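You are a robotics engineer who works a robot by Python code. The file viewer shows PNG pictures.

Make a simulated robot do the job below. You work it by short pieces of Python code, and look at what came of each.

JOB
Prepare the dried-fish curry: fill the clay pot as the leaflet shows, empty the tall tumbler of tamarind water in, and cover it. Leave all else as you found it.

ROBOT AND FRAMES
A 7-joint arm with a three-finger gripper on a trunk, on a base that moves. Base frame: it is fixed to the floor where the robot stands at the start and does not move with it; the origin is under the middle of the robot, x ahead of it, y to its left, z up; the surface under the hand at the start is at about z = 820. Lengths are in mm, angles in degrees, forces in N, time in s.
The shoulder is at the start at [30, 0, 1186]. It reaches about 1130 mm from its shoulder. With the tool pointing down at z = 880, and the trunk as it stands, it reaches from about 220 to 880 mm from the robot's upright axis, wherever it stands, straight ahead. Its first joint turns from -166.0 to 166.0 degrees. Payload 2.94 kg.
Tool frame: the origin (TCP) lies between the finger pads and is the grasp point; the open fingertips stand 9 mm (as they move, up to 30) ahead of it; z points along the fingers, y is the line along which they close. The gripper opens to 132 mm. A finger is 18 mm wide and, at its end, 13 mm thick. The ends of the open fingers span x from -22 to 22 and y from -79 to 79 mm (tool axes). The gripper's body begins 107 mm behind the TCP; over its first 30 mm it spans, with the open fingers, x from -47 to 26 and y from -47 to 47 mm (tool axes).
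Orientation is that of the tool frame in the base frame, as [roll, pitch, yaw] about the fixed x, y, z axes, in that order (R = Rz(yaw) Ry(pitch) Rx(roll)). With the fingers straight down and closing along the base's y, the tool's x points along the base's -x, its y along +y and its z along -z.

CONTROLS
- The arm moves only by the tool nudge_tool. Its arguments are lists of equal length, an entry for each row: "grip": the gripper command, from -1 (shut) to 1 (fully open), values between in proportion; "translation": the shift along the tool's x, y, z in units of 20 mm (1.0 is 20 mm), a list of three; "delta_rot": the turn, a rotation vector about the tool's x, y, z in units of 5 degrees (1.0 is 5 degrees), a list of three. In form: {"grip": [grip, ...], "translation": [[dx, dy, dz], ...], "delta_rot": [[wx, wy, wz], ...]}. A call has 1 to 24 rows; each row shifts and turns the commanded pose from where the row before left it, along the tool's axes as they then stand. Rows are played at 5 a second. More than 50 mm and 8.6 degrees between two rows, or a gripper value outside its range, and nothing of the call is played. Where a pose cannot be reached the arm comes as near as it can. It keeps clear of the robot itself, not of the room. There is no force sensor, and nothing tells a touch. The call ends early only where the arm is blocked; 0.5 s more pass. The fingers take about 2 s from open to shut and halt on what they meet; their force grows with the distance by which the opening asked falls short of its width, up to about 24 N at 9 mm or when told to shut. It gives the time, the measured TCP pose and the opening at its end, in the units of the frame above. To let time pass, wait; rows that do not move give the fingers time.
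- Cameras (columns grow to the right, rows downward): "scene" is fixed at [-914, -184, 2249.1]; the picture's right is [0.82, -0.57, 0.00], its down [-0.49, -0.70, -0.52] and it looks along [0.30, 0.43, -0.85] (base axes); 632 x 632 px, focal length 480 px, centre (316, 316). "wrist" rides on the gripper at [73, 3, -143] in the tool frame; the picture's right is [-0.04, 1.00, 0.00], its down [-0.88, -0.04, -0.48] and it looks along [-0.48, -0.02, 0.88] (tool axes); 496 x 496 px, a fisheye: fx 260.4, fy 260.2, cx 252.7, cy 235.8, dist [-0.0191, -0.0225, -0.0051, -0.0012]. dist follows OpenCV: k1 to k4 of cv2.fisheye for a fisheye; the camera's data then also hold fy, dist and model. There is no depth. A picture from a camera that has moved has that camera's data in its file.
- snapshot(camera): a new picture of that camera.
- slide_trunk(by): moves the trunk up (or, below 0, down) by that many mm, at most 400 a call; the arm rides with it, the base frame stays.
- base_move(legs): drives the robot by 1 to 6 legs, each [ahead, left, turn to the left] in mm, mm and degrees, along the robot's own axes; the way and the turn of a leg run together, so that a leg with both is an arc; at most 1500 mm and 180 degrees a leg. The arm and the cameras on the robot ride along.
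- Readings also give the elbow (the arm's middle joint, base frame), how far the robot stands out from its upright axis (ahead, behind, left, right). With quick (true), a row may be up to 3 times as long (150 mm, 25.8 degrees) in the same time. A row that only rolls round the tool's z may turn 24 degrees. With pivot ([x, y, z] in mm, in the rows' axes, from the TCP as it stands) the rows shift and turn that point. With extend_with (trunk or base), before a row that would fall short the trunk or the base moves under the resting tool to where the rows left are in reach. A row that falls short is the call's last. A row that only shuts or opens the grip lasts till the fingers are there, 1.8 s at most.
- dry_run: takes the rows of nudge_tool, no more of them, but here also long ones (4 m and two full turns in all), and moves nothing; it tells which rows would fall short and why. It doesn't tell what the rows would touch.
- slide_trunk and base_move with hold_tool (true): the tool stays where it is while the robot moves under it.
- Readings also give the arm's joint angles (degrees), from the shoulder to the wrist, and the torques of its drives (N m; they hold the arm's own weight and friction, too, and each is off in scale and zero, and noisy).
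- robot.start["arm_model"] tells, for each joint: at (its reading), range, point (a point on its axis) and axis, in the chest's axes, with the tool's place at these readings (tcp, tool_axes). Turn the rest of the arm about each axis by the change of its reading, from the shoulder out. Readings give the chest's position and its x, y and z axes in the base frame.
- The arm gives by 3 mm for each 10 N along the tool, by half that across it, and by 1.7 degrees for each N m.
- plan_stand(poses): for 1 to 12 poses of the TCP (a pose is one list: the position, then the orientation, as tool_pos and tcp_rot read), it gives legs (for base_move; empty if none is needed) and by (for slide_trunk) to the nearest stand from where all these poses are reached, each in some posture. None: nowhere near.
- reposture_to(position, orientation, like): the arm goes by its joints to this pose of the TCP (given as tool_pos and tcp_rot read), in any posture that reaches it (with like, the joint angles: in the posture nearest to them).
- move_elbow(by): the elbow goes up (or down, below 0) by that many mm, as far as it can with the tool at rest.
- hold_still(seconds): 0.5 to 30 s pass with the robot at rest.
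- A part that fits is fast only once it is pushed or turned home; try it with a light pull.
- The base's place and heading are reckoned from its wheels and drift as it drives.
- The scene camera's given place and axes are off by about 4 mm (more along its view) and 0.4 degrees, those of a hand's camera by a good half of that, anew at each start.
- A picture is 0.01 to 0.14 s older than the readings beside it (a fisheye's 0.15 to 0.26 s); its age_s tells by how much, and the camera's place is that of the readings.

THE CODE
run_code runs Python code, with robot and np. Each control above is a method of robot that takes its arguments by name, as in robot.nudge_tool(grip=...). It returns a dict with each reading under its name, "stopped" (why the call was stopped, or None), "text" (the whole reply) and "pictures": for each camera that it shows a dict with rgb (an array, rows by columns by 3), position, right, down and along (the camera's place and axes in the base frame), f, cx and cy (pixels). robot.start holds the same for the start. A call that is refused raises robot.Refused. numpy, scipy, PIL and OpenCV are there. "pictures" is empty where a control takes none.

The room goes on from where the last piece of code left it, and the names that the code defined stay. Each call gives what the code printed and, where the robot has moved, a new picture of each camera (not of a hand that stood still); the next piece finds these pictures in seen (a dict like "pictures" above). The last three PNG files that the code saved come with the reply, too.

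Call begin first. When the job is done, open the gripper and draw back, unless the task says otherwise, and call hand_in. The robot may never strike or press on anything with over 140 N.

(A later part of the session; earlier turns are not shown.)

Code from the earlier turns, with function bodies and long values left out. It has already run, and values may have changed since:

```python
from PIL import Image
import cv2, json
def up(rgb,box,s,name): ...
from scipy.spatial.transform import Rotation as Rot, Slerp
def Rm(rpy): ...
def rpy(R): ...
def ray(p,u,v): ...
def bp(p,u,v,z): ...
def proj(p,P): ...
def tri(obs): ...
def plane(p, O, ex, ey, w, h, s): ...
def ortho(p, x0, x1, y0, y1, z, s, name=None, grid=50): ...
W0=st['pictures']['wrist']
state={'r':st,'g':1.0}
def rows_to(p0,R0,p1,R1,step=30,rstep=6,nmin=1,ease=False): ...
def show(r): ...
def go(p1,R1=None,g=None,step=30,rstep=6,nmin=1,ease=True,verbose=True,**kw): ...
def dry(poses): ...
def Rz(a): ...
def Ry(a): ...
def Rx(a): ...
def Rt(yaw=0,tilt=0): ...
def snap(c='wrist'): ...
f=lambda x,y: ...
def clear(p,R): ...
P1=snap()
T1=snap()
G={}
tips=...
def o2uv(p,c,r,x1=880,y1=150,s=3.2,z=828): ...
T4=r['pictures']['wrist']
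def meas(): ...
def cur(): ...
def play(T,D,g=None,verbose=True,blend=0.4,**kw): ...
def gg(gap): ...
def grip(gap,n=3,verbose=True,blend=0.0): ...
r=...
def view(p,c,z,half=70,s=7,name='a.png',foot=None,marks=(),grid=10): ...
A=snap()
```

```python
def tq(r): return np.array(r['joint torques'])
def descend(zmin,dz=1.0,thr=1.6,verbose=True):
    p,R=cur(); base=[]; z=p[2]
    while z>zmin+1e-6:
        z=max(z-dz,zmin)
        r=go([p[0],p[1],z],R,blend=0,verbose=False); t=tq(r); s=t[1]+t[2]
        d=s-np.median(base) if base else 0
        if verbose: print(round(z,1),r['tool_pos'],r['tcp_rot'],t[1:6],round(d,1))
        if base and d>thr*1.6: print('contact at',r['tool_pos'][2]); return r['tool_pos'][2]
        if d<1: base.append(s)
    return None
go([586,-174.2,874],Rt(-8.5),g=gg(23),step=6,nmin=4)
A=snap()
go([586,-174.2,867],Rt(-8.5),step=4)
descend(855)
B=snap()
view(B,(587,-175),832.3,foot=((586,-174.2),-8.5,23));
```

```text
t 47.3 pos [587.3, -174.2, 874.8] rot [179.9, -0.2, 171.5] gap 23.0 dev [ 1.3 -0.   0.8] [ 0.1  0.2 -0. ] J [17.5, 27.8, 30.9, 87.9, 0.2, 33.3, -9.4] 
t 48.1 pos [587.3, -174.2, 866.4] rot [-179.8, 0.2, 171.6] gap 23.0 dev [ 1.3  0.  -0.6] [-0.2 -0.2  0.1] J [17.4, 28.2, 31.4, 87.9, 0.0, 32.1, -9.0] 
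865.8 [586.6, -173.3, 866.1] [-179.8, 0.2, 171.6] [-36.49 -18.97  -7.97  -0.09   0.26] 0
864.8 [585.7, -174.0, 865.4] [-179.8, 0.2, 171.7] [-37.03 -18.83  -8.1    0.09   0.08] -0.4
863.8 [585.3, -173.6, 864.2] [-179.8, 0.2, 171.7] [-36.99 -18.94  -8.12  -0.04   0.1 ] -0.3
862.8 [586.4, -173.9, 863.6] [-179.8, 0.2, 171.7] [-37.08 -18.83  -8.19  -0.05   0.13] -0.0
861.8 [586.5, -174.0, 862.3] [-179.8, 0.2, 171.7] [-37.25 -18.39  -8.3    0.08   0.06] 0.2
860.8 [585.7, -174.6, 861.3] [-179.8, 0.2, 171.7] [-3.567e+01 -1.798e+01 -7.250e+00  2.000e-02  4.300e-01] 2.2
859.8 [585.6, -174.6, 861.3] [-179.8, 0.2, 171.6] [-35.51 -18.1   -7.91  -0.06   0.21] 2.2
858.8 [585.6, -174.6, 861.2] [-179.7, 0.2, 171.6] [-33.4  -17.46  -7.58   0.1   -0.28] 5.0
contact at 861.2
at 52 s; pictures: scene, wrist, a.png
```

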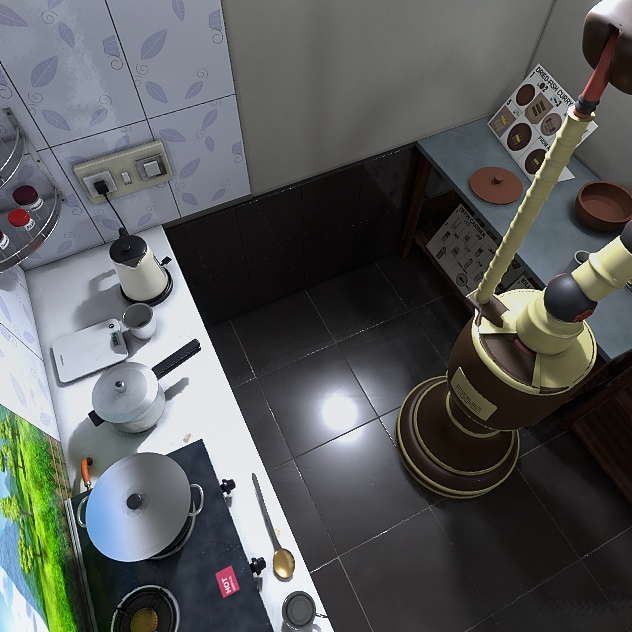

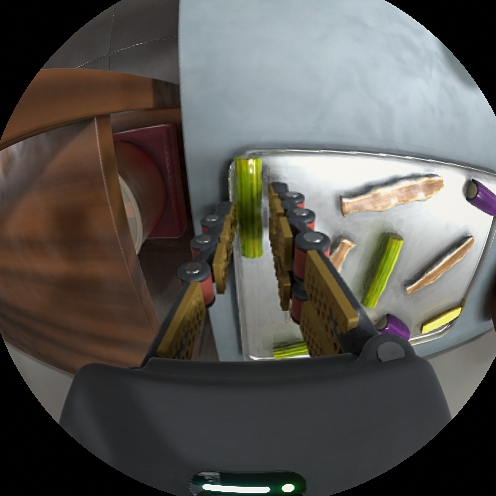

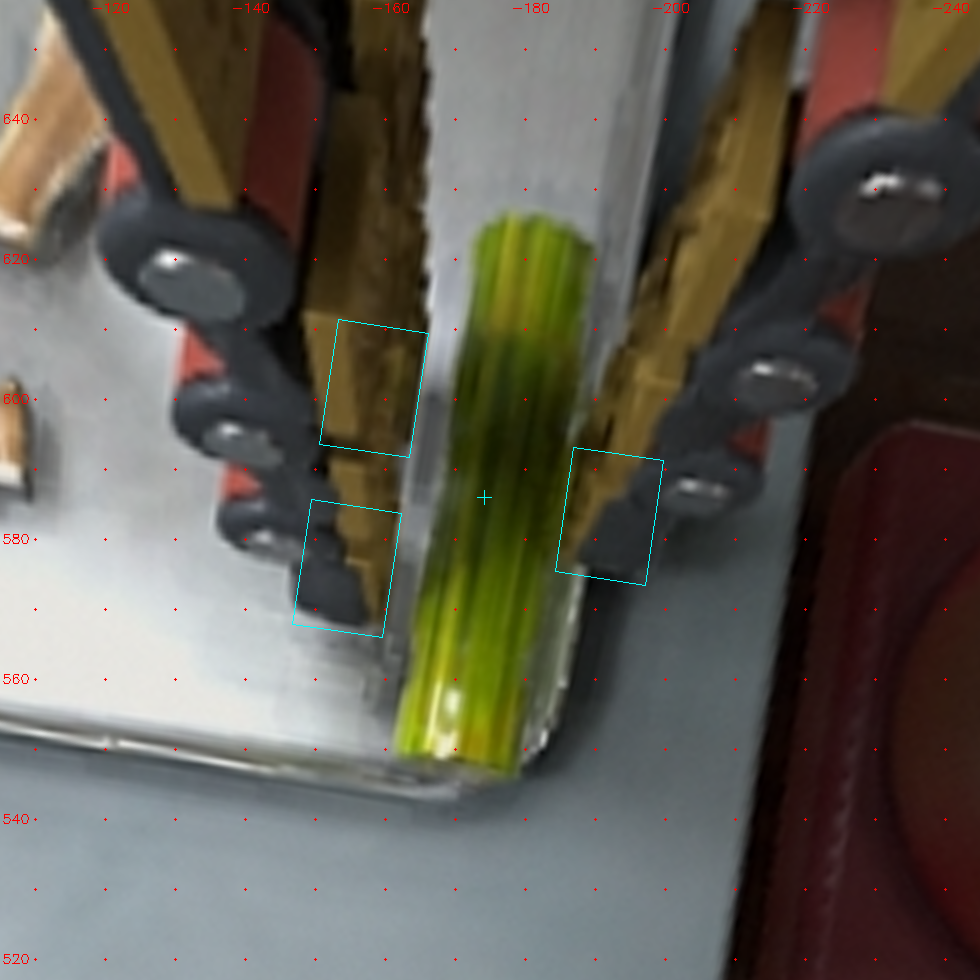

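```python
go([586,-174.6,861.8],Rt(-8.5),blend=0)
grip(12.5,5)
go([588,-173,865.5],Rt(-8.5),step=2,blend=0)
go([596,-150,864],Rt(-8.5),step=5,blend=0)
B=snap()
view(B,(596,-150),834,foot=((596,-150),-8.5,17));
```

```text
t 52.3 pos [585.1, -173.6, 861.2] rot [-179.8, 0.2, 171.7] gap 23.1 dev [-0.9  1.  -0.6] [-0.2 -0.2  0.2] J [17.5, 28.5, 31.7, 87.9, -0.1, 31.5, -9.1] 
t 54.0 pos [585.7, -174.2, 863.7] rot [-179.8, 0.2, 171.7] gap 12.7 dev [-0.3  0.4  1.9] [-0.2 -0.2  0.2] J [17.5, 28.5, 31.5, 87.8, -0.1, 31.8, -9.1] 
t 55.2 pos [588.1, -172.4, 865.7] rot [-179.8, 0.1, 171.7] gap 12.1 dev [0.1 0.6 0.2] [-0.2 -0.1  0.2] J [17.3, 28.3, 31.4, 87.8, -0.1, 32.1, -8.9] 
t 56.8 pos [595.0, -150.1, 865.7] rot [-179.7, 0.1, 171.7] gap 12.1 dev [-1.  -0.1  1.7] [-0.3 -0.1  0.2] J [14.9, 28.5, 31.3, 87.4, -0.3, 32.3, -6.3]
at 57 s; pictures: scene, wrist, a.png
```

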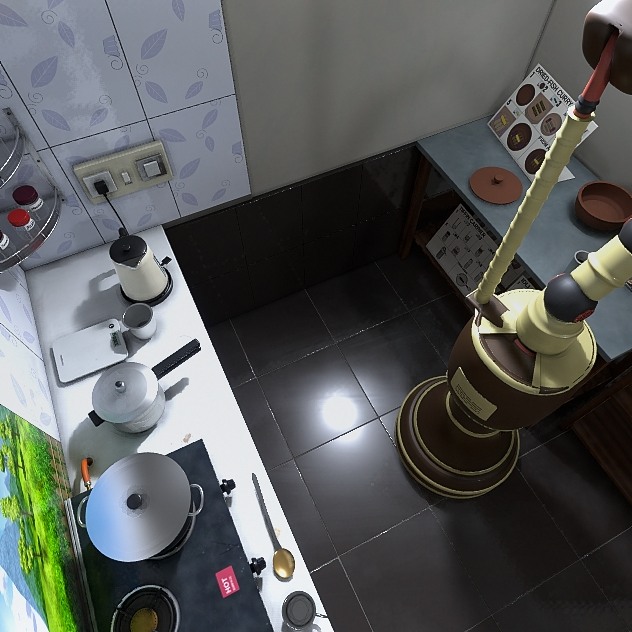

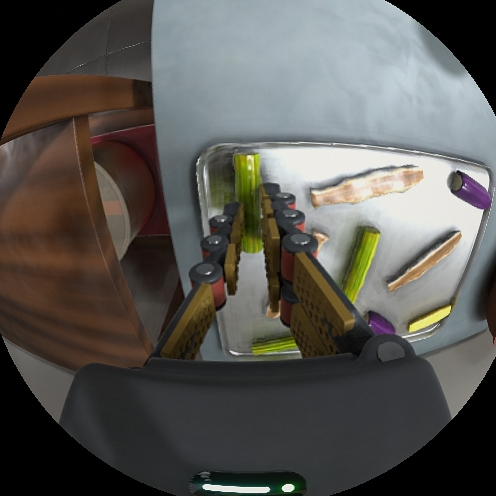

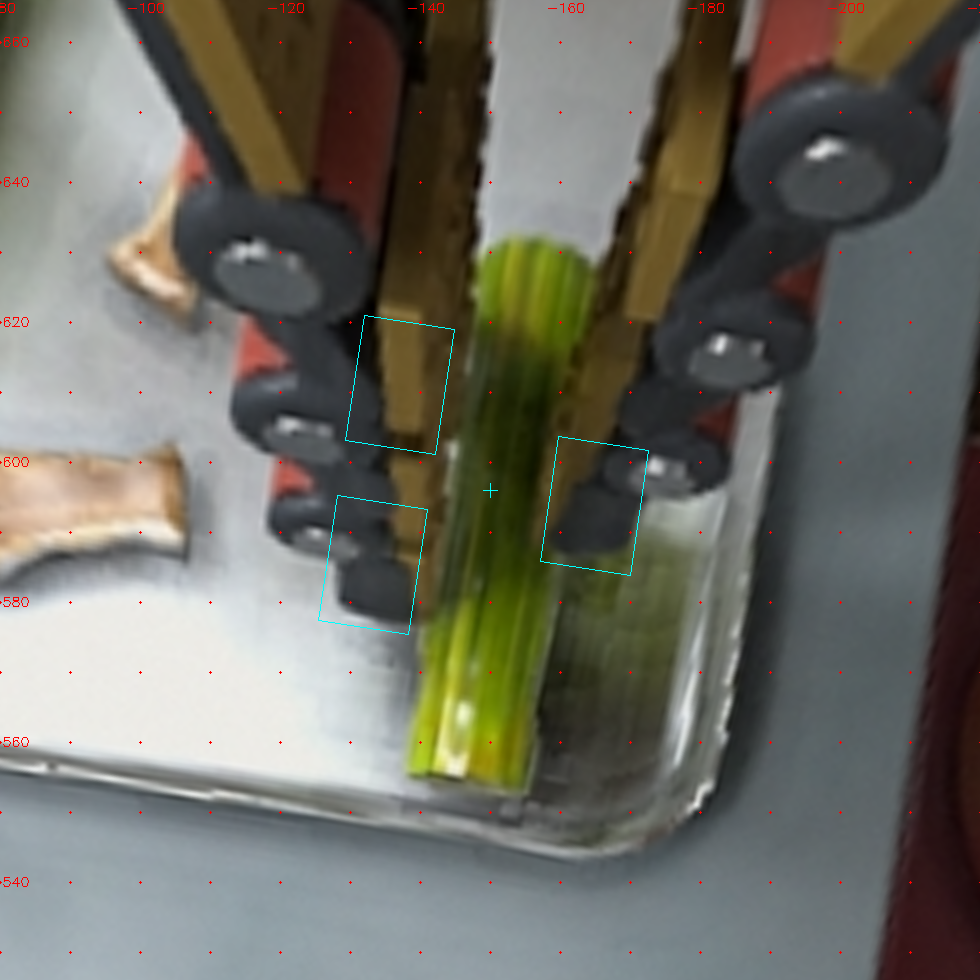

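```python
go([595,-150,866],Rt(-8.5),blend=0)
grip(28,4)
B=snap()
view(B,(596,-150),832,foot=((593,-150),-8.5,28));
```

```text
t 57.2 pos [594.7, -148.5, 865.7] rot [-179.7, 0.1, 171.7] gap 12.1 dev [-0.3  1.5 -0.3] [-0.3 -0.1  0.2] J [14.9, 28.4, 31.4, 87.6, -0.2, 32.2, -6.4] 
t 58.8 pos [594.4, -148.5, 866.2] rot [-179.8, 0.0, 171.7] gap 28.0 dev [-0.6  1.5  0.2] [-0.2  0.   0.2] J [14.9, 28.3, 31.4, 87.7, -0.2, 32.3, -6.4]
at 59 s; pictures: scene, wrist, a.png
```

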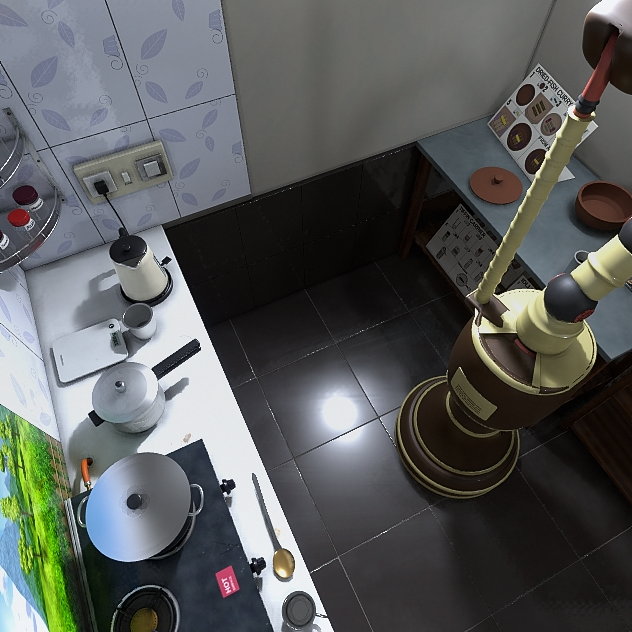

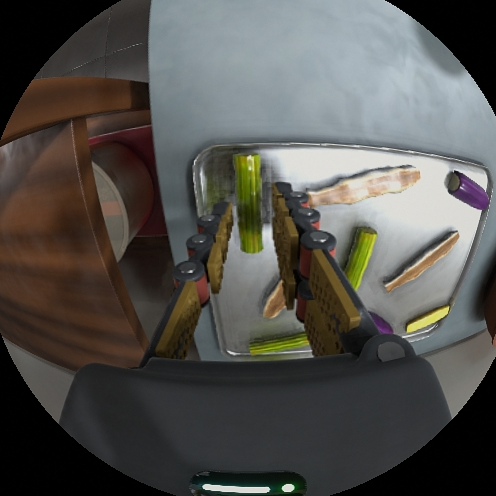

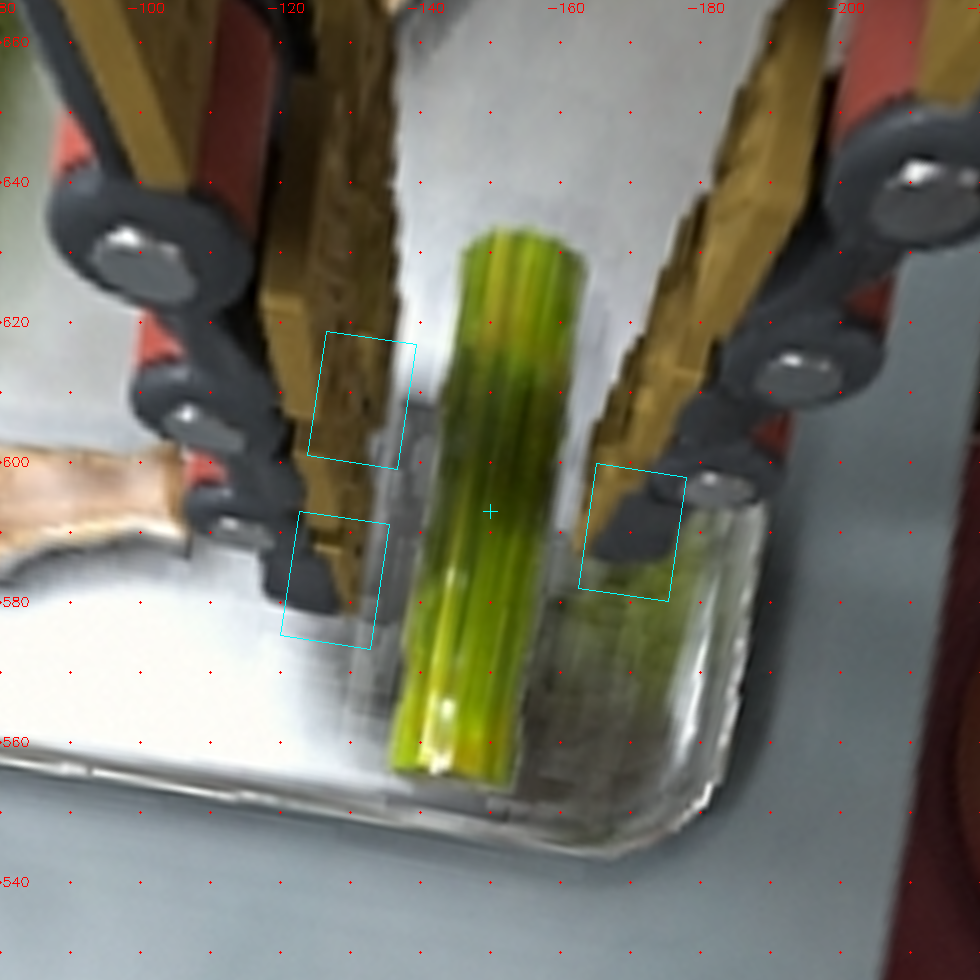

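```python
go([593,-149.8,856],Rt(-8.2),step=4,blend=0)
zc=descend(848.5)
if zc is None: zc=849
go([593,-149.8,zc+2.5],Rt(-8.2),blend=0)
grip(11,5)
zg=state['r']['tool_pos'][2]
B=snap()
go([593,-149.8,900],Rt(-8.2),step=12)
view(B,(596,-150),832,foot=((593,-150),-8.2,17));
```

```text
t 60.2 pos [592.2, -150.6, 854.8] rot [-179.9, 0.0, 171.7] gap 28.0 dev [-0.8 -0.8 -1.2] [-0.1  0.  -0.1] J [14.9, 29.0, 31.9, 87.5, -0.2, 31.3, -6.4] 
855.0 [592.2, -149.0, 854.2] [-179.8, 0.0, 171.7] [-3.719e+01 -1.806e+01 -8.390e+00 -2.000e-02  9.000e-02] 0
854.0 [591.8, -149.5, 854.0] [-179.8, 0.0, 171.7] [-37.08 -19.16  -8.13  -0.1    0.11] -1.0
853.0 [592.3, -148.6, 854.2] [-179.9, 0.0, 171.7] [-35.81 -18.84  -8.38   0.12  -0.17] 1.1
852.0 [592.2, -148.7, 854.2] [-179.9, 0.0, 171.7] [-34.24 -17.58  -7.27  -0.13  -0.29] 3.9
contact at 854.2
t 63.0 pos [592.8, -149.8, 857.2] rot [-179.9, 0.0, 171.7] gap 28.0 dev [-0.2  0.   0.5] [-0.1  0.  -0.1] J [15.0, 28.9, 31.8, 87.5, -0.1, 31.4, -6.5] 
t 64.5 pos [593.0, -148.8, 858.0] rot [-179.9, -0.1, 171.7] gap 16.6 dev [0.  1.  1.3] [-0.1  0.1 -0.1] J [14.9, 29.0, 31.8, 87.4, -0.1, 31.6, -6.5] 
t 66.0 pos [592.7, -149.0, 899.2] rot [-179.9, -0.1, 171.7] gap 16.6 dev [-0.3  0.8 -0.8] [-0.1  0.1 -0.1] J [14.9, 25.3, 30.3, 89.0, -0.1, 35.2, -6.4]
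at 66 s; pictures: scene, wrist, a.png
```

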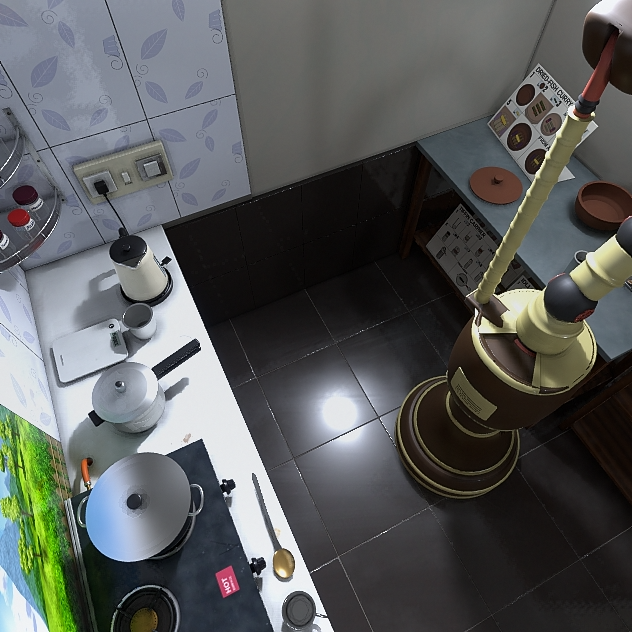

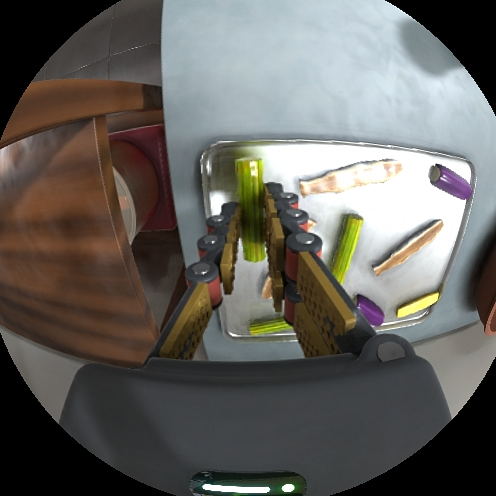

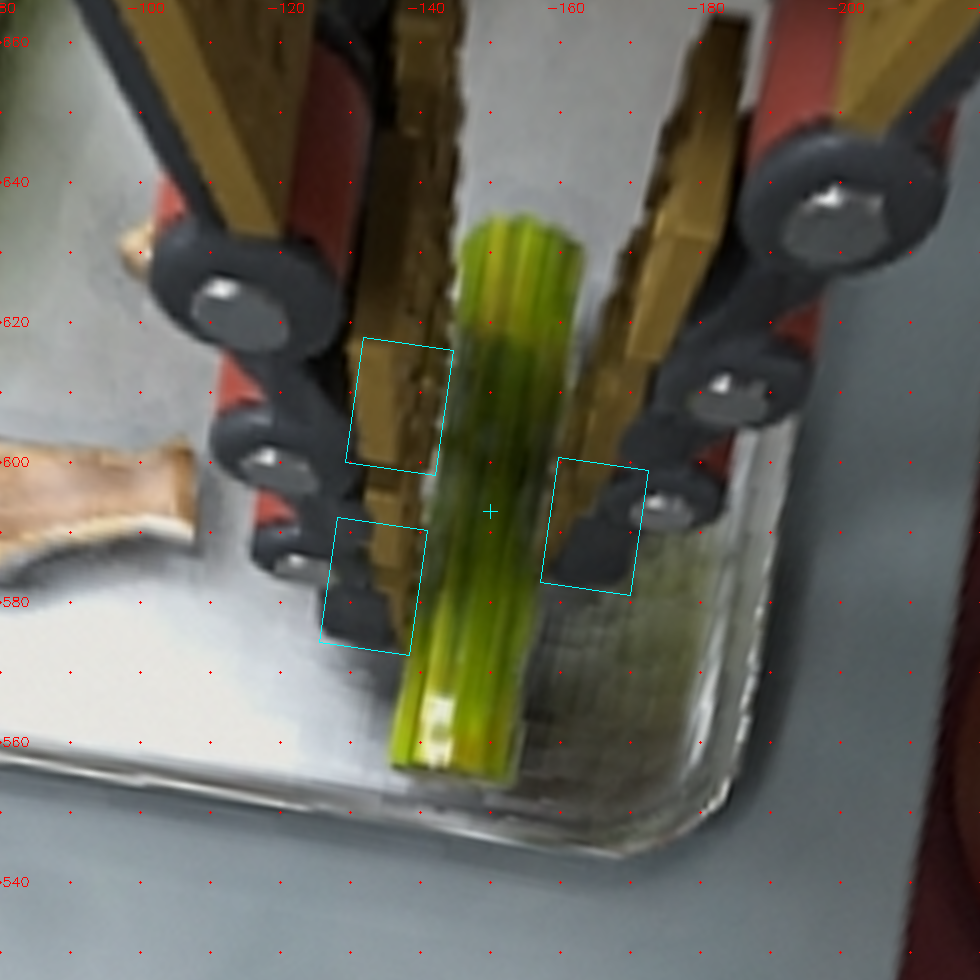

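```python
TIP=30.
go([640,-60,975],Rt(10),step=25)
go([769,260,975],Rt(81.4),step=25,rstep=6)
P2=snap()
from scipy.optimize import least_squares
from scipy.ndimage import map_coordinates, gaussian_filter
def circ_edges(p,c,z,r,w=5,sign=0,angs=range(0,360,6),ch=None):
    img=np.asarray(p['rgb']).astype(float)
    im=img.mean(2) if ch is None else ch(img)
    im=gaussian_filter(im,0.6); out=[]
    for a in angs:
        rr=np.linspace(r-w,r+w,81); P=np.stack([c[0]+rr*np.cos(np.radians(a)),c[1]+rr*np.sin(np.radians(a)),0*rr+z],1)
        uv=proj(p,P)
        if uv.min()<2 or uv.max()>im.shape[0]-3: continue
        v=map_coordinates(im,[uv[:,1],uv[:,0]],order=3); g=np.gradient(v)
        g=np.abs(g) if sign==0 else g*sign
        i=np.argmax(g)
        if 3<i<77: out.append((p,uv[i,0],uv[i,1]))
    return out
def fitcirc(obs,x0):
    O=np.array([o[0]['position'] for o in obs]); Dd=np.array([ray(*o) for o in obs])
    def res(x):
        P=O+Dd*((x[2]-O[:,2])/Dd[:,2])[:,None]; return np.hypot(P[:,0]-x[0],P[:,1]-x[1])-x[3]
    s=least_squares(res,x0,loss='cauchy',f_scale=0.6); return np.round(s.x,1),np.round(np.median(np.abs(s.fun)),2),len(obs)
obs=[]
for p in (P1,P2,W0,T1): obs+=circ_edges(p,(769.5,260),895.5,97.5,4,+1)
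print('rim inner',fitcirc(obs,[769.5,260,895.5,97.5]))
obs=[]
for p in (P1,P2,W0,T1): obs+=circ_edges(p,(769.5,260),895.5,109,4,-1,ch=lambda i:i[...,0]-i[...,2])
print('rim outer',fitcirc(obs,[769.5,260,895.5,109]))
obs=[]
for p in (P1,P2,W0): obs+=circ_edges(p,(769,260),827,75,4,-1)
print('floor',fitcirc(obs,[769.5,260,827,75]))
obs=[]
for p in (P1,P2,W0): obs+=circ_edges(p,(769,260),840,90,5,-1)
print('ring',fitcirc(obs,[769.5,260,840,90]))
view(P2,(769,260),827,half=120,s=4,marks=[(769,260,75)]);
```

```text
t 68.6 pos [639.4, -60.3, 976.4] rot [-179.8, 0.0, -169.9] gap 16.6 dev [-0.6 -0.3  1.4] [-0.2 -0.   0.1] J [5.6, 23.3, 25.7, 85.9, -0.2, 44.8, -15.6] 
t 72.4 pos [768.6, 260.2, 974.7] rot [179.8, -0.1, -98.6] gap 16.6 dev [-0.4  0.2 -0.3] [-0.1  0.2 -0. ] J [-19.4, 49.6, 13.3, 54.0, 0.0, 62.8, -62.1] 
rim inner (array([769.6, 260.9, 896.3,  97.8]), np.float64(0.74), 174)
rim outer (array([768.8, 260.9, 897.4, 108.2]), np.float64(0.69), 178)
floor (array([768.9, 260.6, 826.5,  75. ]), np.float64(0.86), 152)
ring (array([769.2, 260.7, 840.7,  89.5]), np.float64(0.94), 156)
at 72 s; pictures: scene, wrist, a.png
```

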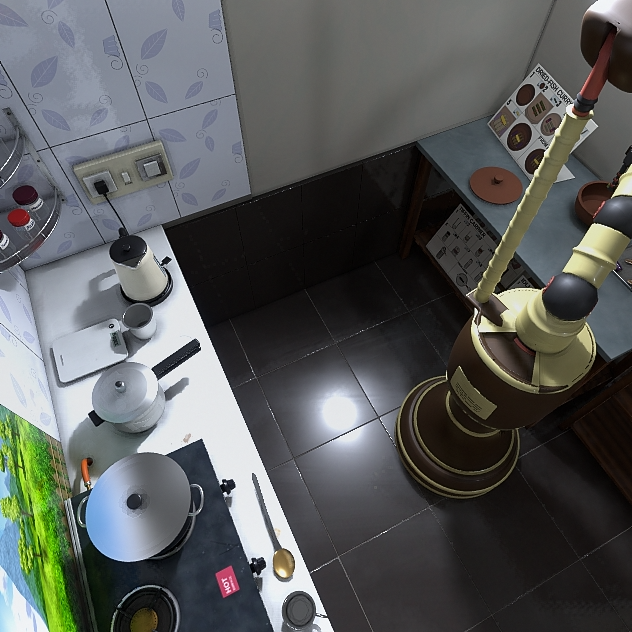

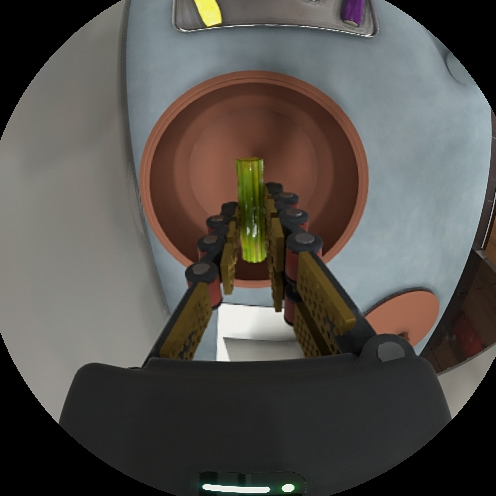

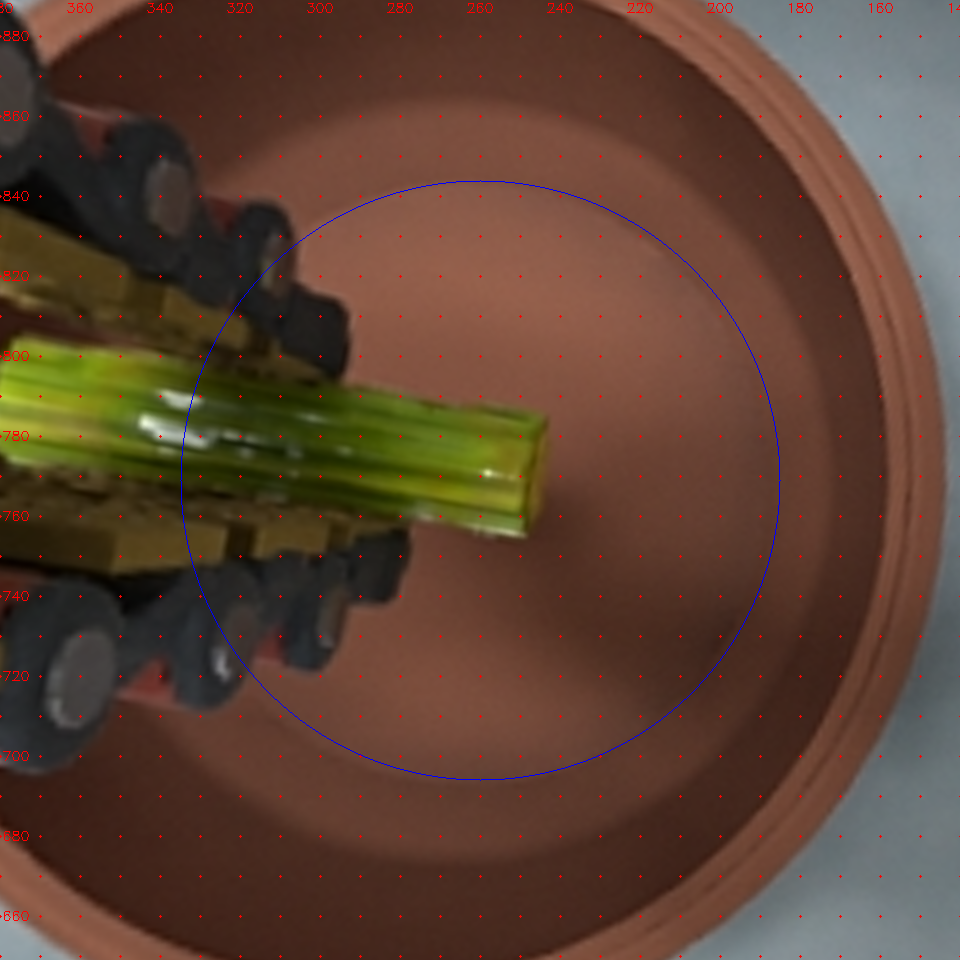

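```python
PC=np.array([769.2,260.7]); YW=-8.6
U=np.array([np.cos(np.radians(YW)),np.sin(np.radians(YW))]); V=np.array([-U[1],U[0]])
def pot(a,b,z): return np.array([*(PC+a*U+b*V),z])
LAY=[(*pot(a,0,0)[:2],YW+90,76,17) for a in(-33,0,33)]+[(*pot(0,b,0)[:2],YW,62,23.5) for b in(-56.5,56.5)]
FISH=[(*pot(0,b,0)[:2],YW,101,21) for b in(-27,0,27)]; MANGO=[(*PC,YW+90,69,21)]
go(pot(0,0,880),Rt(81.4),step=15)
go(pot(0,0,867),Rt(81.4),step=4)
zc=descend(855,thr=1.4)
B=snap()
view(B,PC,835,half=100,s=5,marks=LAY);
```

```text
t 74.7 pos [769.5, 261.6, 881.1] rot [-179.6, 0.0, -98.6] gap 16.6 dev [0.3 0.9 1.1] [-0.1 -0.4 -0. ] J [-19.5, 55.0, 16.1, 52.8, -0.1, 55.3, -61.8] 
t 76.2 pos [768.1, 261.4, 866.7] rot [-179.7, -0.1, -98.6] gap 16.6 dev [-1.1  0.7 -0.3] [-0.1 -0.3  0. ] J [-19.4, 56.0, 16.4, 52.5, -0.1, 54.5, -61.9] 
865.9 [769.2, 261.0, 864.5] [179.9, 0.2, -98.7] [-49.43 -22.95 -12.21  -0.06   0.33] 0
864.9 [767.8, 261.7, 864.5] [179.8, 0.2, -98.7] [-5.133e+01 -2.272e+01 -1.172e+01 -1.000e-02  1.300e-01] -1.7
863.9 [769.2, 260.6, 862.3] [179.8, 0.2, -98.7] [-50.71 -22.82 -11.86   0.     0.13] -0.3
862.9 [769.2, 260.6, 862.5] [179.9, 0.2, -98.7] [-5.062e+01 -2.330e+01 -1.183e+01 -1.000e-02  1.800e-01] -0.4
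861.9 [770.2, 260.9, 862.2] [179.8, 0.2, -98.7] [-5.007e+01 -2.317e+01 -1.235e+01  3.000e-02  3.000e-01] 0.5
860.9 [768.6, 260.7, 859.4] [179.9, 0.2, -98.7] [-5.073e+01 -2.285e+01 -1.184e+01  2.000e-02  1.500e-01] -0.0
859.9 [769.3, 261.3, 859.6] [179.8, 0.2, -98.7] [-5.125e+01 -2.249e+01 -1.147e+01 -4.000e-02  1.100e-01] -0.2
858.9 [769.0, 260.4, 858.8] [179.9, 0.1, -98.7] [-50.43 -22.66 -11.36   0.     0.06] 0.5
857.9 [769.1, 260.5, 858.7] [179.8, 0.1, -98.7] [-49.   -22.11 -12.19  -0.32  -0.38] 2.4
contact at 858.7
at 81 s; pictures: scene, wrist, a.png
```

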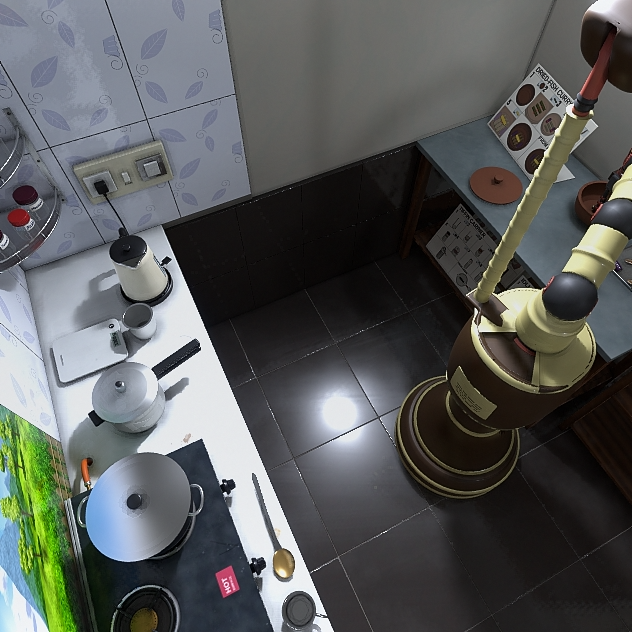

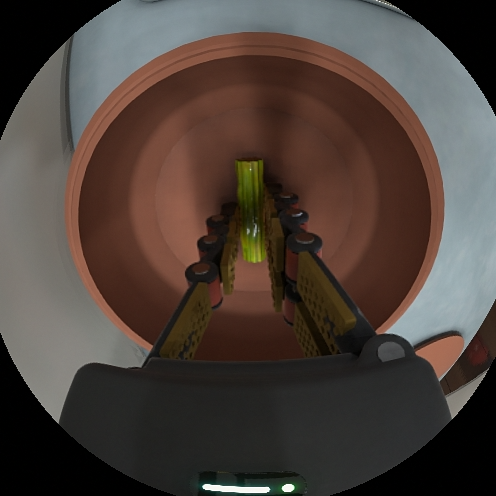

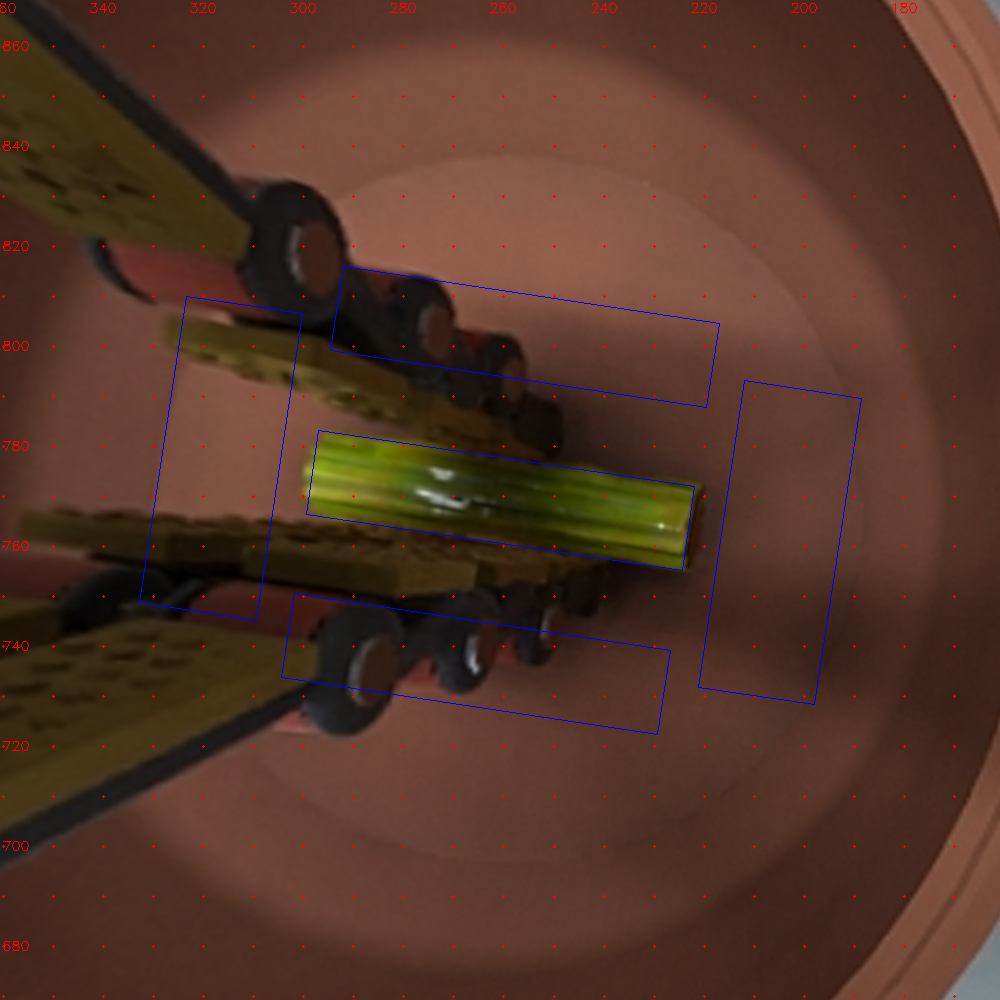

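```python
go(pot(0,0,858.7),Rt(81.4),blend=0)
grip(21,4); grip(26,3)
go(pot(0,0,885),Rt(81.4),step=6,blend=0)
go(pot(0,0,960),Rt(81.4),step=20,g=gg(90))
B=snap()
view(B,PC,833.5,half=100,s=5,marks=LAY);
```

```text
t 80.9 pos [769.3, 260.6, 858.6] rot [179.8, 0.0, -98.6] gap 16.6 dev [ 0.1 -0.1 -0.1] [ 0.   0.2 -0. ] J [-19.3, 57.3, 16.1, 51.5, 0.2, 54.9, -62.1] 
t 82.3 pos [769.5, 259.9, 858.5] rot [179.7, -0.1, -98.6] gap 21.0 dev [ 0.3 -0.8 -0.2] [-0.1  0.3 -0. ] J [-19.3, 57.2, 16.1, 51.6, 0.1, 55.0, -62.1] 
t 83.5 pos [769.3, 260.0, 858.5] rot [179.7, -0.1, -98.6] gap 26.3 dev [ 0.1 -0.7 -0.2] [-0.1  0.3 -0. ] J [-19.3, 57.4, 16.0, 51.4, 0.1, 55.1, -62.1] 
t 85.4 pos [769.0, 260.7, 883.2] rot [179.7, -0.1, -98.6] gap 26.3 dev [-0.2  0.  -1.8] [-0.1  0.3 -0. ] J [-19.3, 55.5, 15.5, 52.1, 0.1, 56.8, -62.1] 
t 86.9 pos [769.6, 260.7, 960.2] rot [179.9, 0.1, -98.7] gap 89.5 dev [0.4 0.  0.2] [ 0.1  0.1 -0.1] J [-19.3, 50.3, 14.0, 53.7, 0.2, 61.7, -62.2]
at 87 s; pictures: scene, wrist, a.png
```

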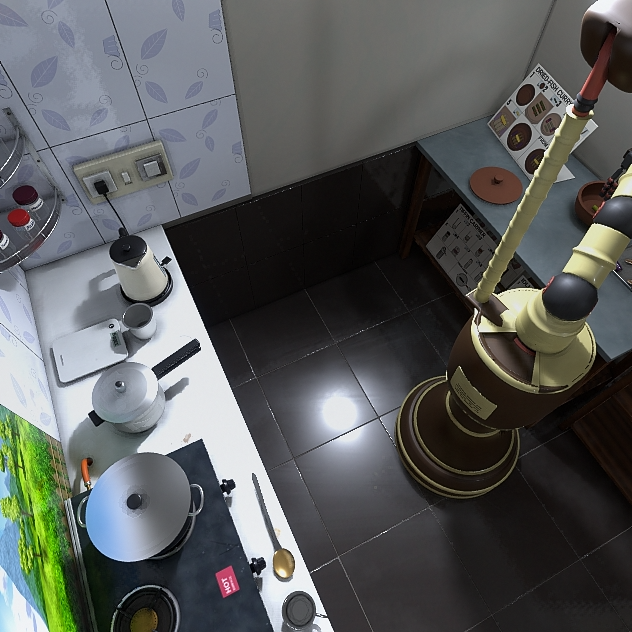

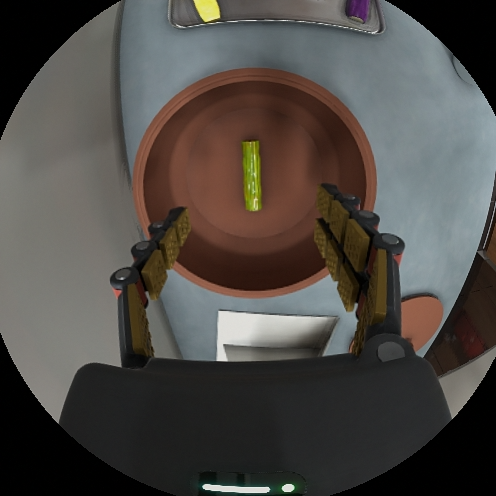

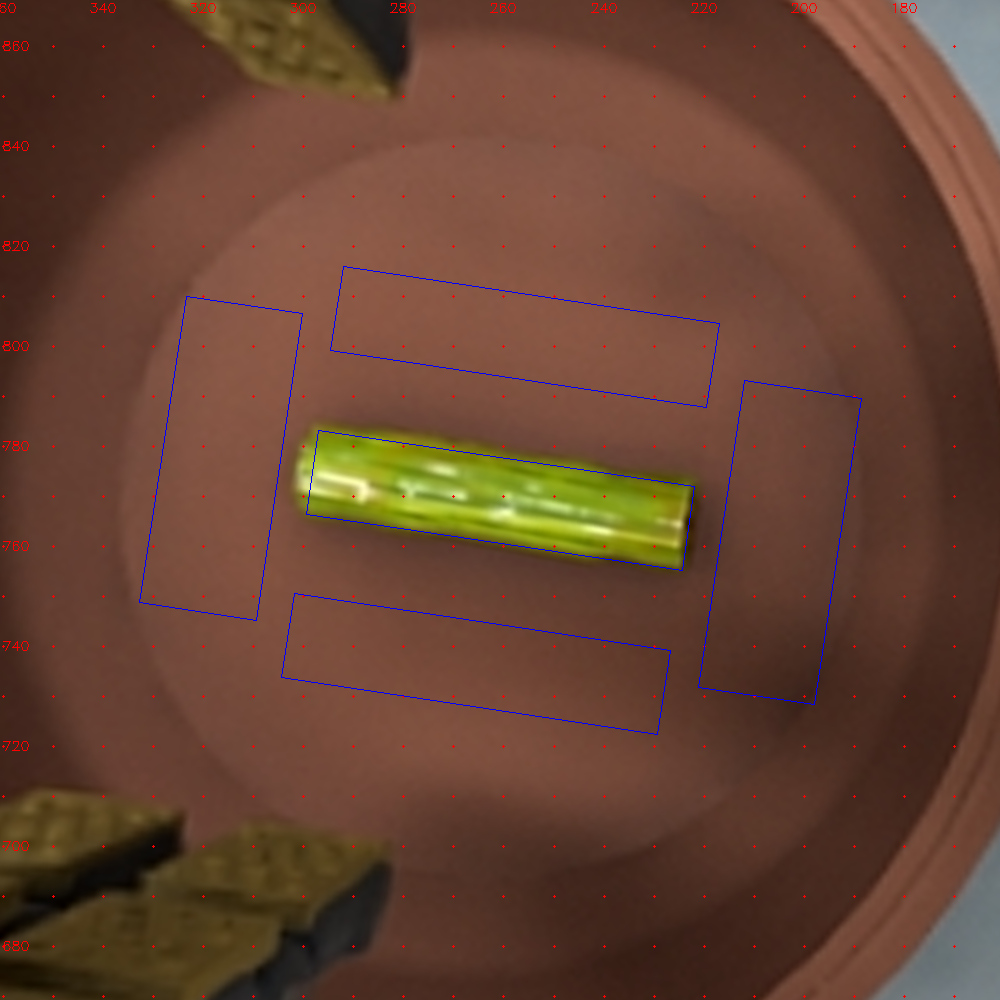

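```python
Rs=[];os_=[]
for g in G:
    gap,p,(tp,R)=G[g]; Rs.append(R.T@np.stack([p['right'],p['down'],p['along']],1)); os_.append(R.T@(p['position']-tp))
RC=Rot.from_matrix(np.array(Rs)).mean().as_matrix(); OC=np.mean(os_,0); print(RC.T.round(4),OC.round(1))
def toolcam(p):
    q=dict(p); q['position']=OC; q['right'],q['down'],q['along']=RC.T; return q
for g,(a,b) in tips.items():
    q=toolcam(G[g][1]); out=[]
    for (x,y),xx in ((a,22),(b,9)):
        d=ray(q,130+x/2-.5,130+y/2-.5); out.append(np.round(OC+d*(xx-OC[0])/d[0],1))
    print(G[g][0],out)
go([720,0,960],Rt(78),step=30)
go([666,-69.6,900],Rt(78),step=20,g=gg(92))
B=snap()
view(B,(666,-69.6),832.5,half=80,s=6,foot=((666,-69.6),78,88));
```

```text
[[-0.043   0.9991 -0.0015]
 [-0.8792 -0.0386 -0.475 ]
 [-0.4746 -0.0191  0.88  ]] [  72.9    3.5 -143.2]
132.2 [array([22. , 65.6,  5.6]), array([  9. , -64.6,   3.6])]
65.7 [array([22. , 33.3, 25.4]), array([  9. , -31.8,  23.6])]
45.5 [array([22. , 23.6, 27.3]), array([  9. , -21.9,  26. ])]
32.7 [array([22. , 16.7, 26.7]), array([  9. , -15.9,  26.1])]
19.4 [array([22. , 10.2, 26.2]), array([ 9. , -9.2, 25.2])]
0.0 [array([22. , -0.3, 24.1]), array([ 9. ,  1.2, 22.1])]
t 89.5 pos [720.5, -1.3, 958.0] rot [179.6, 0.0, -101.5] gap 89.5 dev [ 0.5 -1.3 -2. ] [0.1 0.4 0.5] J [0.1, 34.8, 22.4, 71.7, 0.1, 51.1, -78.6] 
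t 91.6 pos [666.3, -70.0, 900.2] rot [-179.7, 0.0, -101.9] gap 92.5 dev [ 0.3 -0.4  0.2] [-0.1 -0.3  0.1] J [6.4, 31.5, 28.2, 79.3, 0.3, 40.5, -84.6]
at 92 s; pictures: scene, wrist, a.png
```

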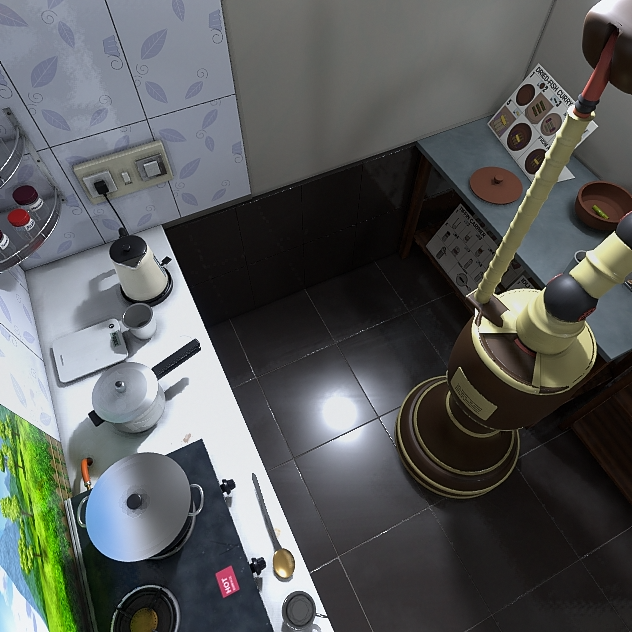

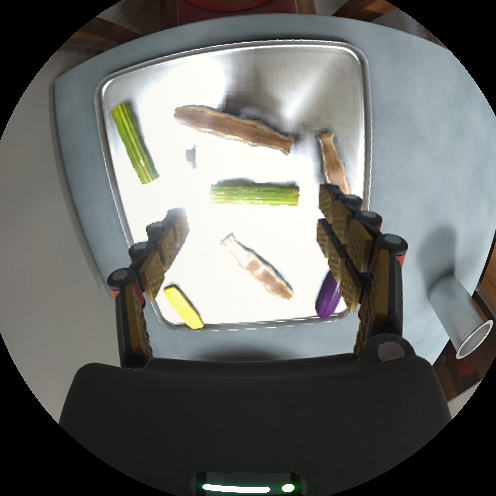

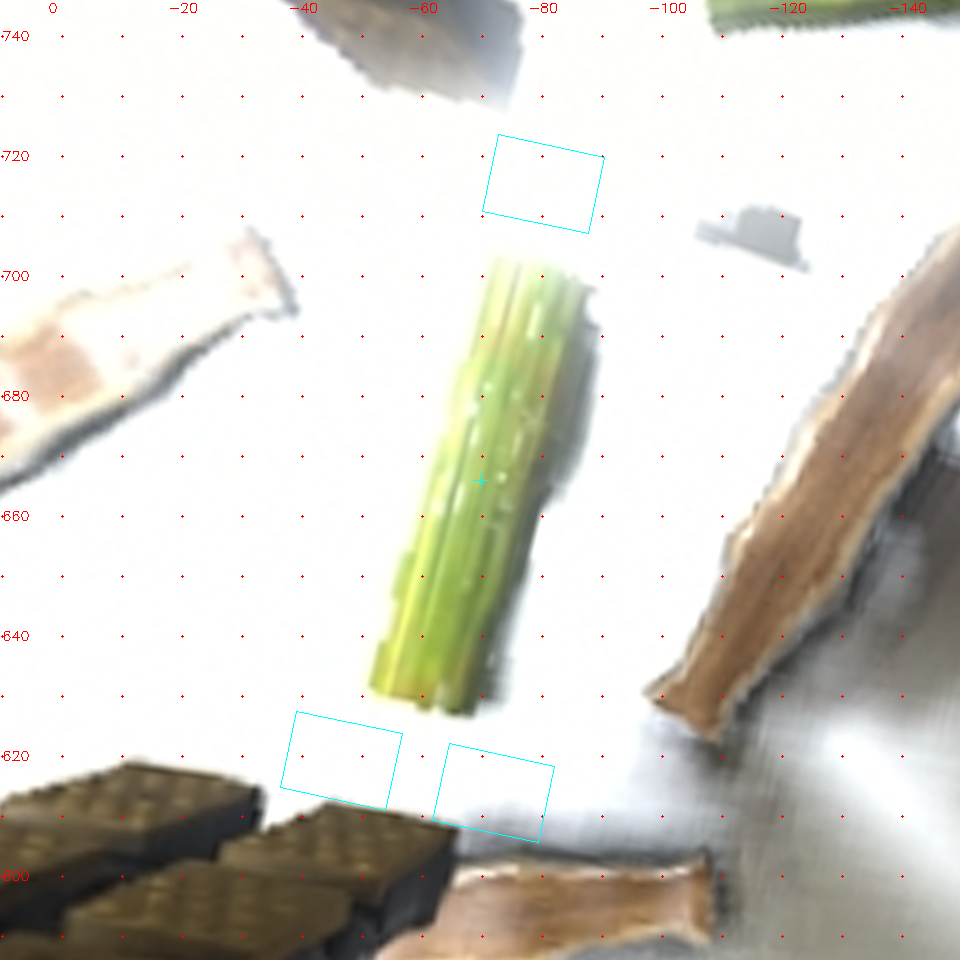

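```python
def tipz(gap): return 30-(60-np.sqrt(3600-(gap/2-20)**2))
go([666,-69.8,875],Rt(76.2),step=10,g=gg(85),nmin=3)
A=snap()
go([666,-69.8,855],Rt(76.2),step=5)
B=snap()
view(A,(666,-69.6),833,half=70,s=6,foot=((666,-69.8),76.2,85));
view(B,(666,-69.6),833,half=70,s=6,foot=((666,-69.8),76.2,85),name='b.png');
```

```text
t 92.9 pos [667.4, -69.6, 874.3] rot [179.8, 0.1, -103.6] gap 85.0 dev [ 1.4  0.2 -0.7] [0.1 0.2 0.2] J [6.3, 33.7, 28.9, 78.3, 0.1, 39.0, -82.8] 
t 94.4 pos [665.6, -69.5, 853.8] rot [179.8, 0.1, -103.6] gap 85.0 dev [-0.4  0.3 -1.2] [0.1 0.2 0.2] J [6.4, 35.3, 29.5, 77.6, 0.1, 37.4, -82.8]
at 94 s; pictures: scene, wrist, a.png, b.png
```

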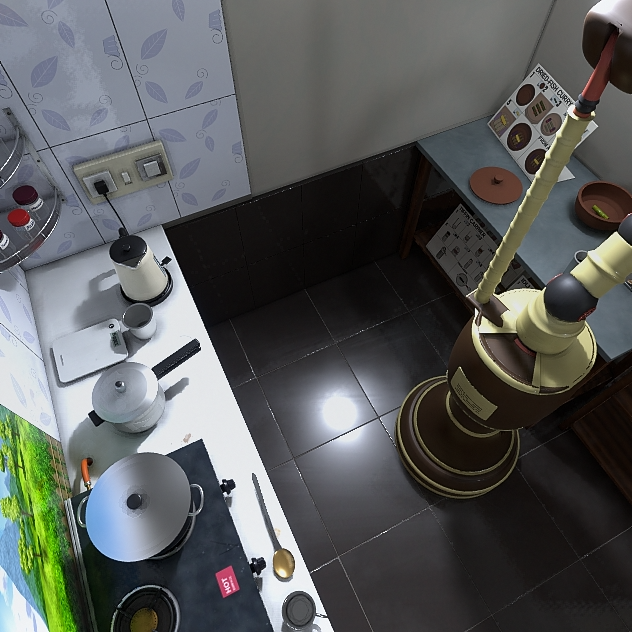

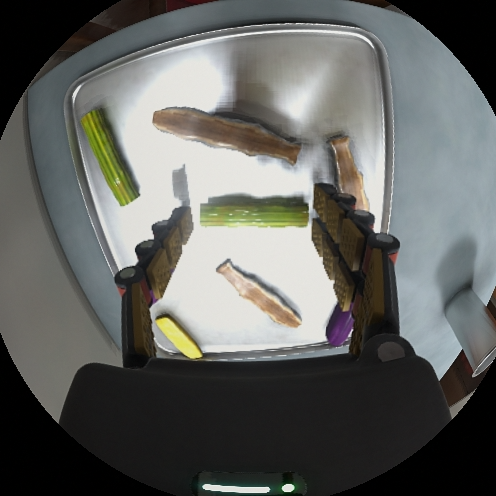

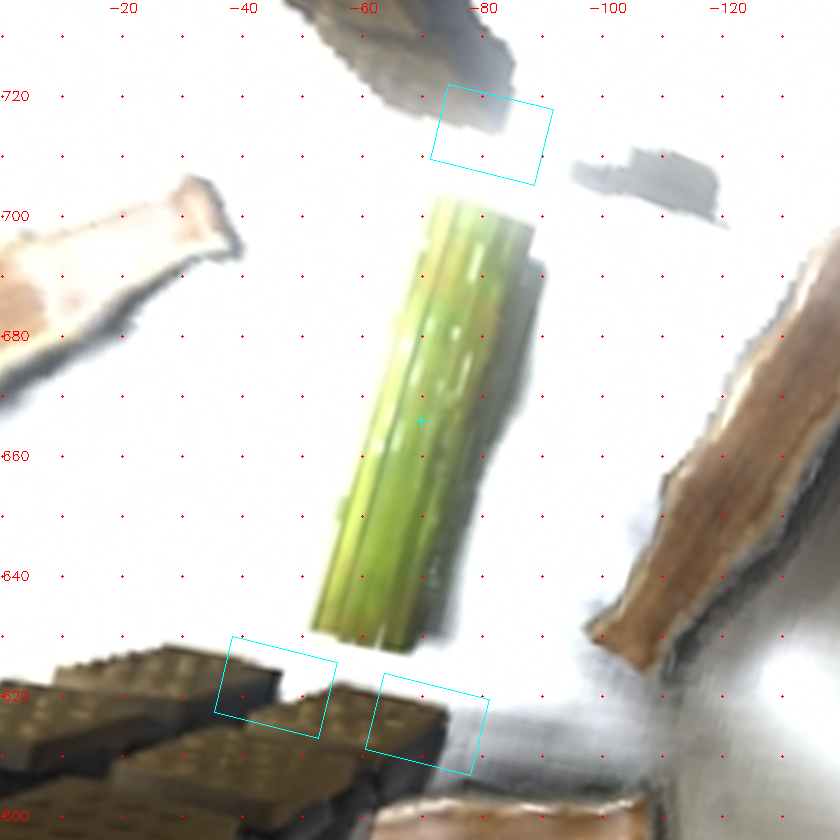

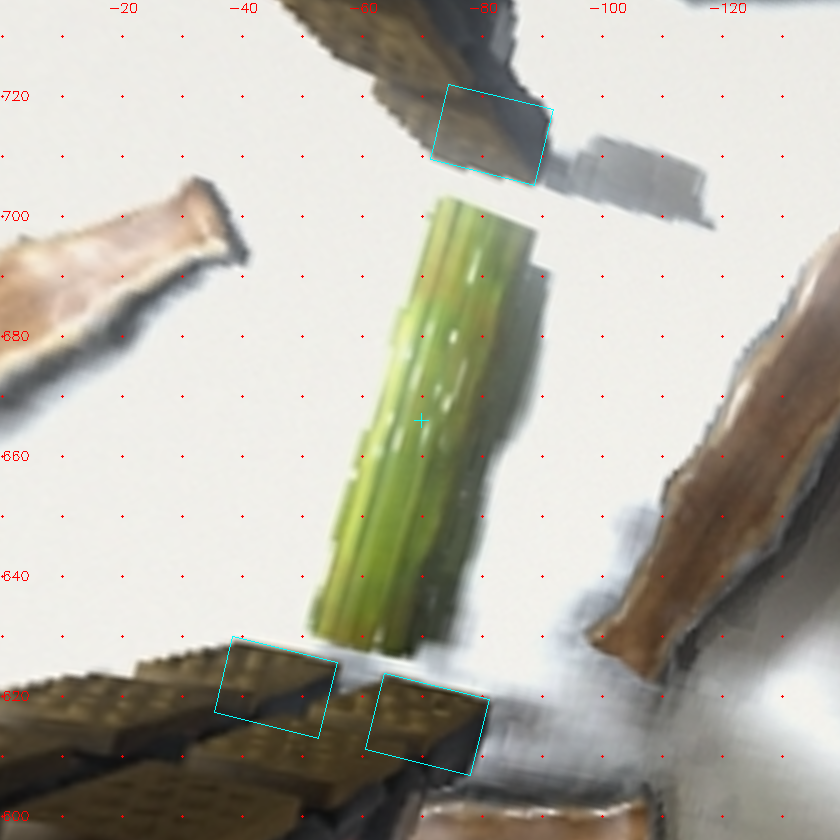

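```python
go([665,-69.6,855],Rt(76.2),blend=0)
r=grip(69,5); zg=r['tool_pos'][2]
go([665,-69.6,900],Rt(76.2),step=10)
A=snap()
if state['r']['finger_gap']>71:
    go([690,0,965],Rt(60),step=25)
    go(pot(33,0,965),Rt(YW),step=25)
    go(pot(33,0,885),Rt(YW),step=15)
    B=snap()
    view(B,PC,833.5,half=100,s=5,marks=LAY);
    view(B,PC,833+885-zg,half=100,s=5,marks=LAY,name='b.png');
```

```text
t 95.0 pos [664.7, -69.1, 855.3] rot [179.7, 0.0, -104.1] gap 85.0 dev [-0.3  0.5  0.3] [ 0.1  0.3 -0.3] J [6.3, 35.2, 29.5, 77.7, 0.1, 37.5, -82.3] 
t 96.7 pos [664.9, -69.3, 855.7] rot [-179.8, -0.2, -104.1] gap 75.5 dev [-0.1  0.3  0.7] [-0.2 -0.1 -0.3] J [6.2, 35.0, 29.6, 77.8, -0.4, 37.0, -81.8] 
t 98.5 pos [664.0, -70.1, 900.0] rot [-179.8, -0.2, -104.1] gap 75.5 dev [-1.  -0.5  0. ] [-0.2 -0.1 -0.3] J [6.2, 31.1, 28.4, 79.6, -0.4, 40.5, -81.8] 
t 100.3 pos [690.6, 0.8, 964.5] rot [179.9, 0.0, -120.0] gap 75.5 dev [ 0.6  0.8 -0.5] [0.1 0.1 0. ] J [0.2, 29.6, 24.7, 77.1, 0.2, 48.1, -60.3] 
t 103.6 pos [802.9, 255.6, 965.1] rot [179.8, -0.1, 171.5] gap 75.5 dev [ 1.1 -0.2  0.1] [0.2 0.1 0.1] J [-18.2, 56.3, 10.8, 45.7, 0.4, 66.7, 26.4] 
t 106.4 pos [801.5, 255.4, 887.4] rot [-180.0, 0.2, 171.2] gap 75.5 dev [-0.3 -0.4  2.4] [-0.  -0.2 -0.2] J [-18.2, 60.7, 12.9, 44.9, -0.1, 61.0, 27.2]
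at 106 s; pictures: scene, wrist, a.png, b.png
```

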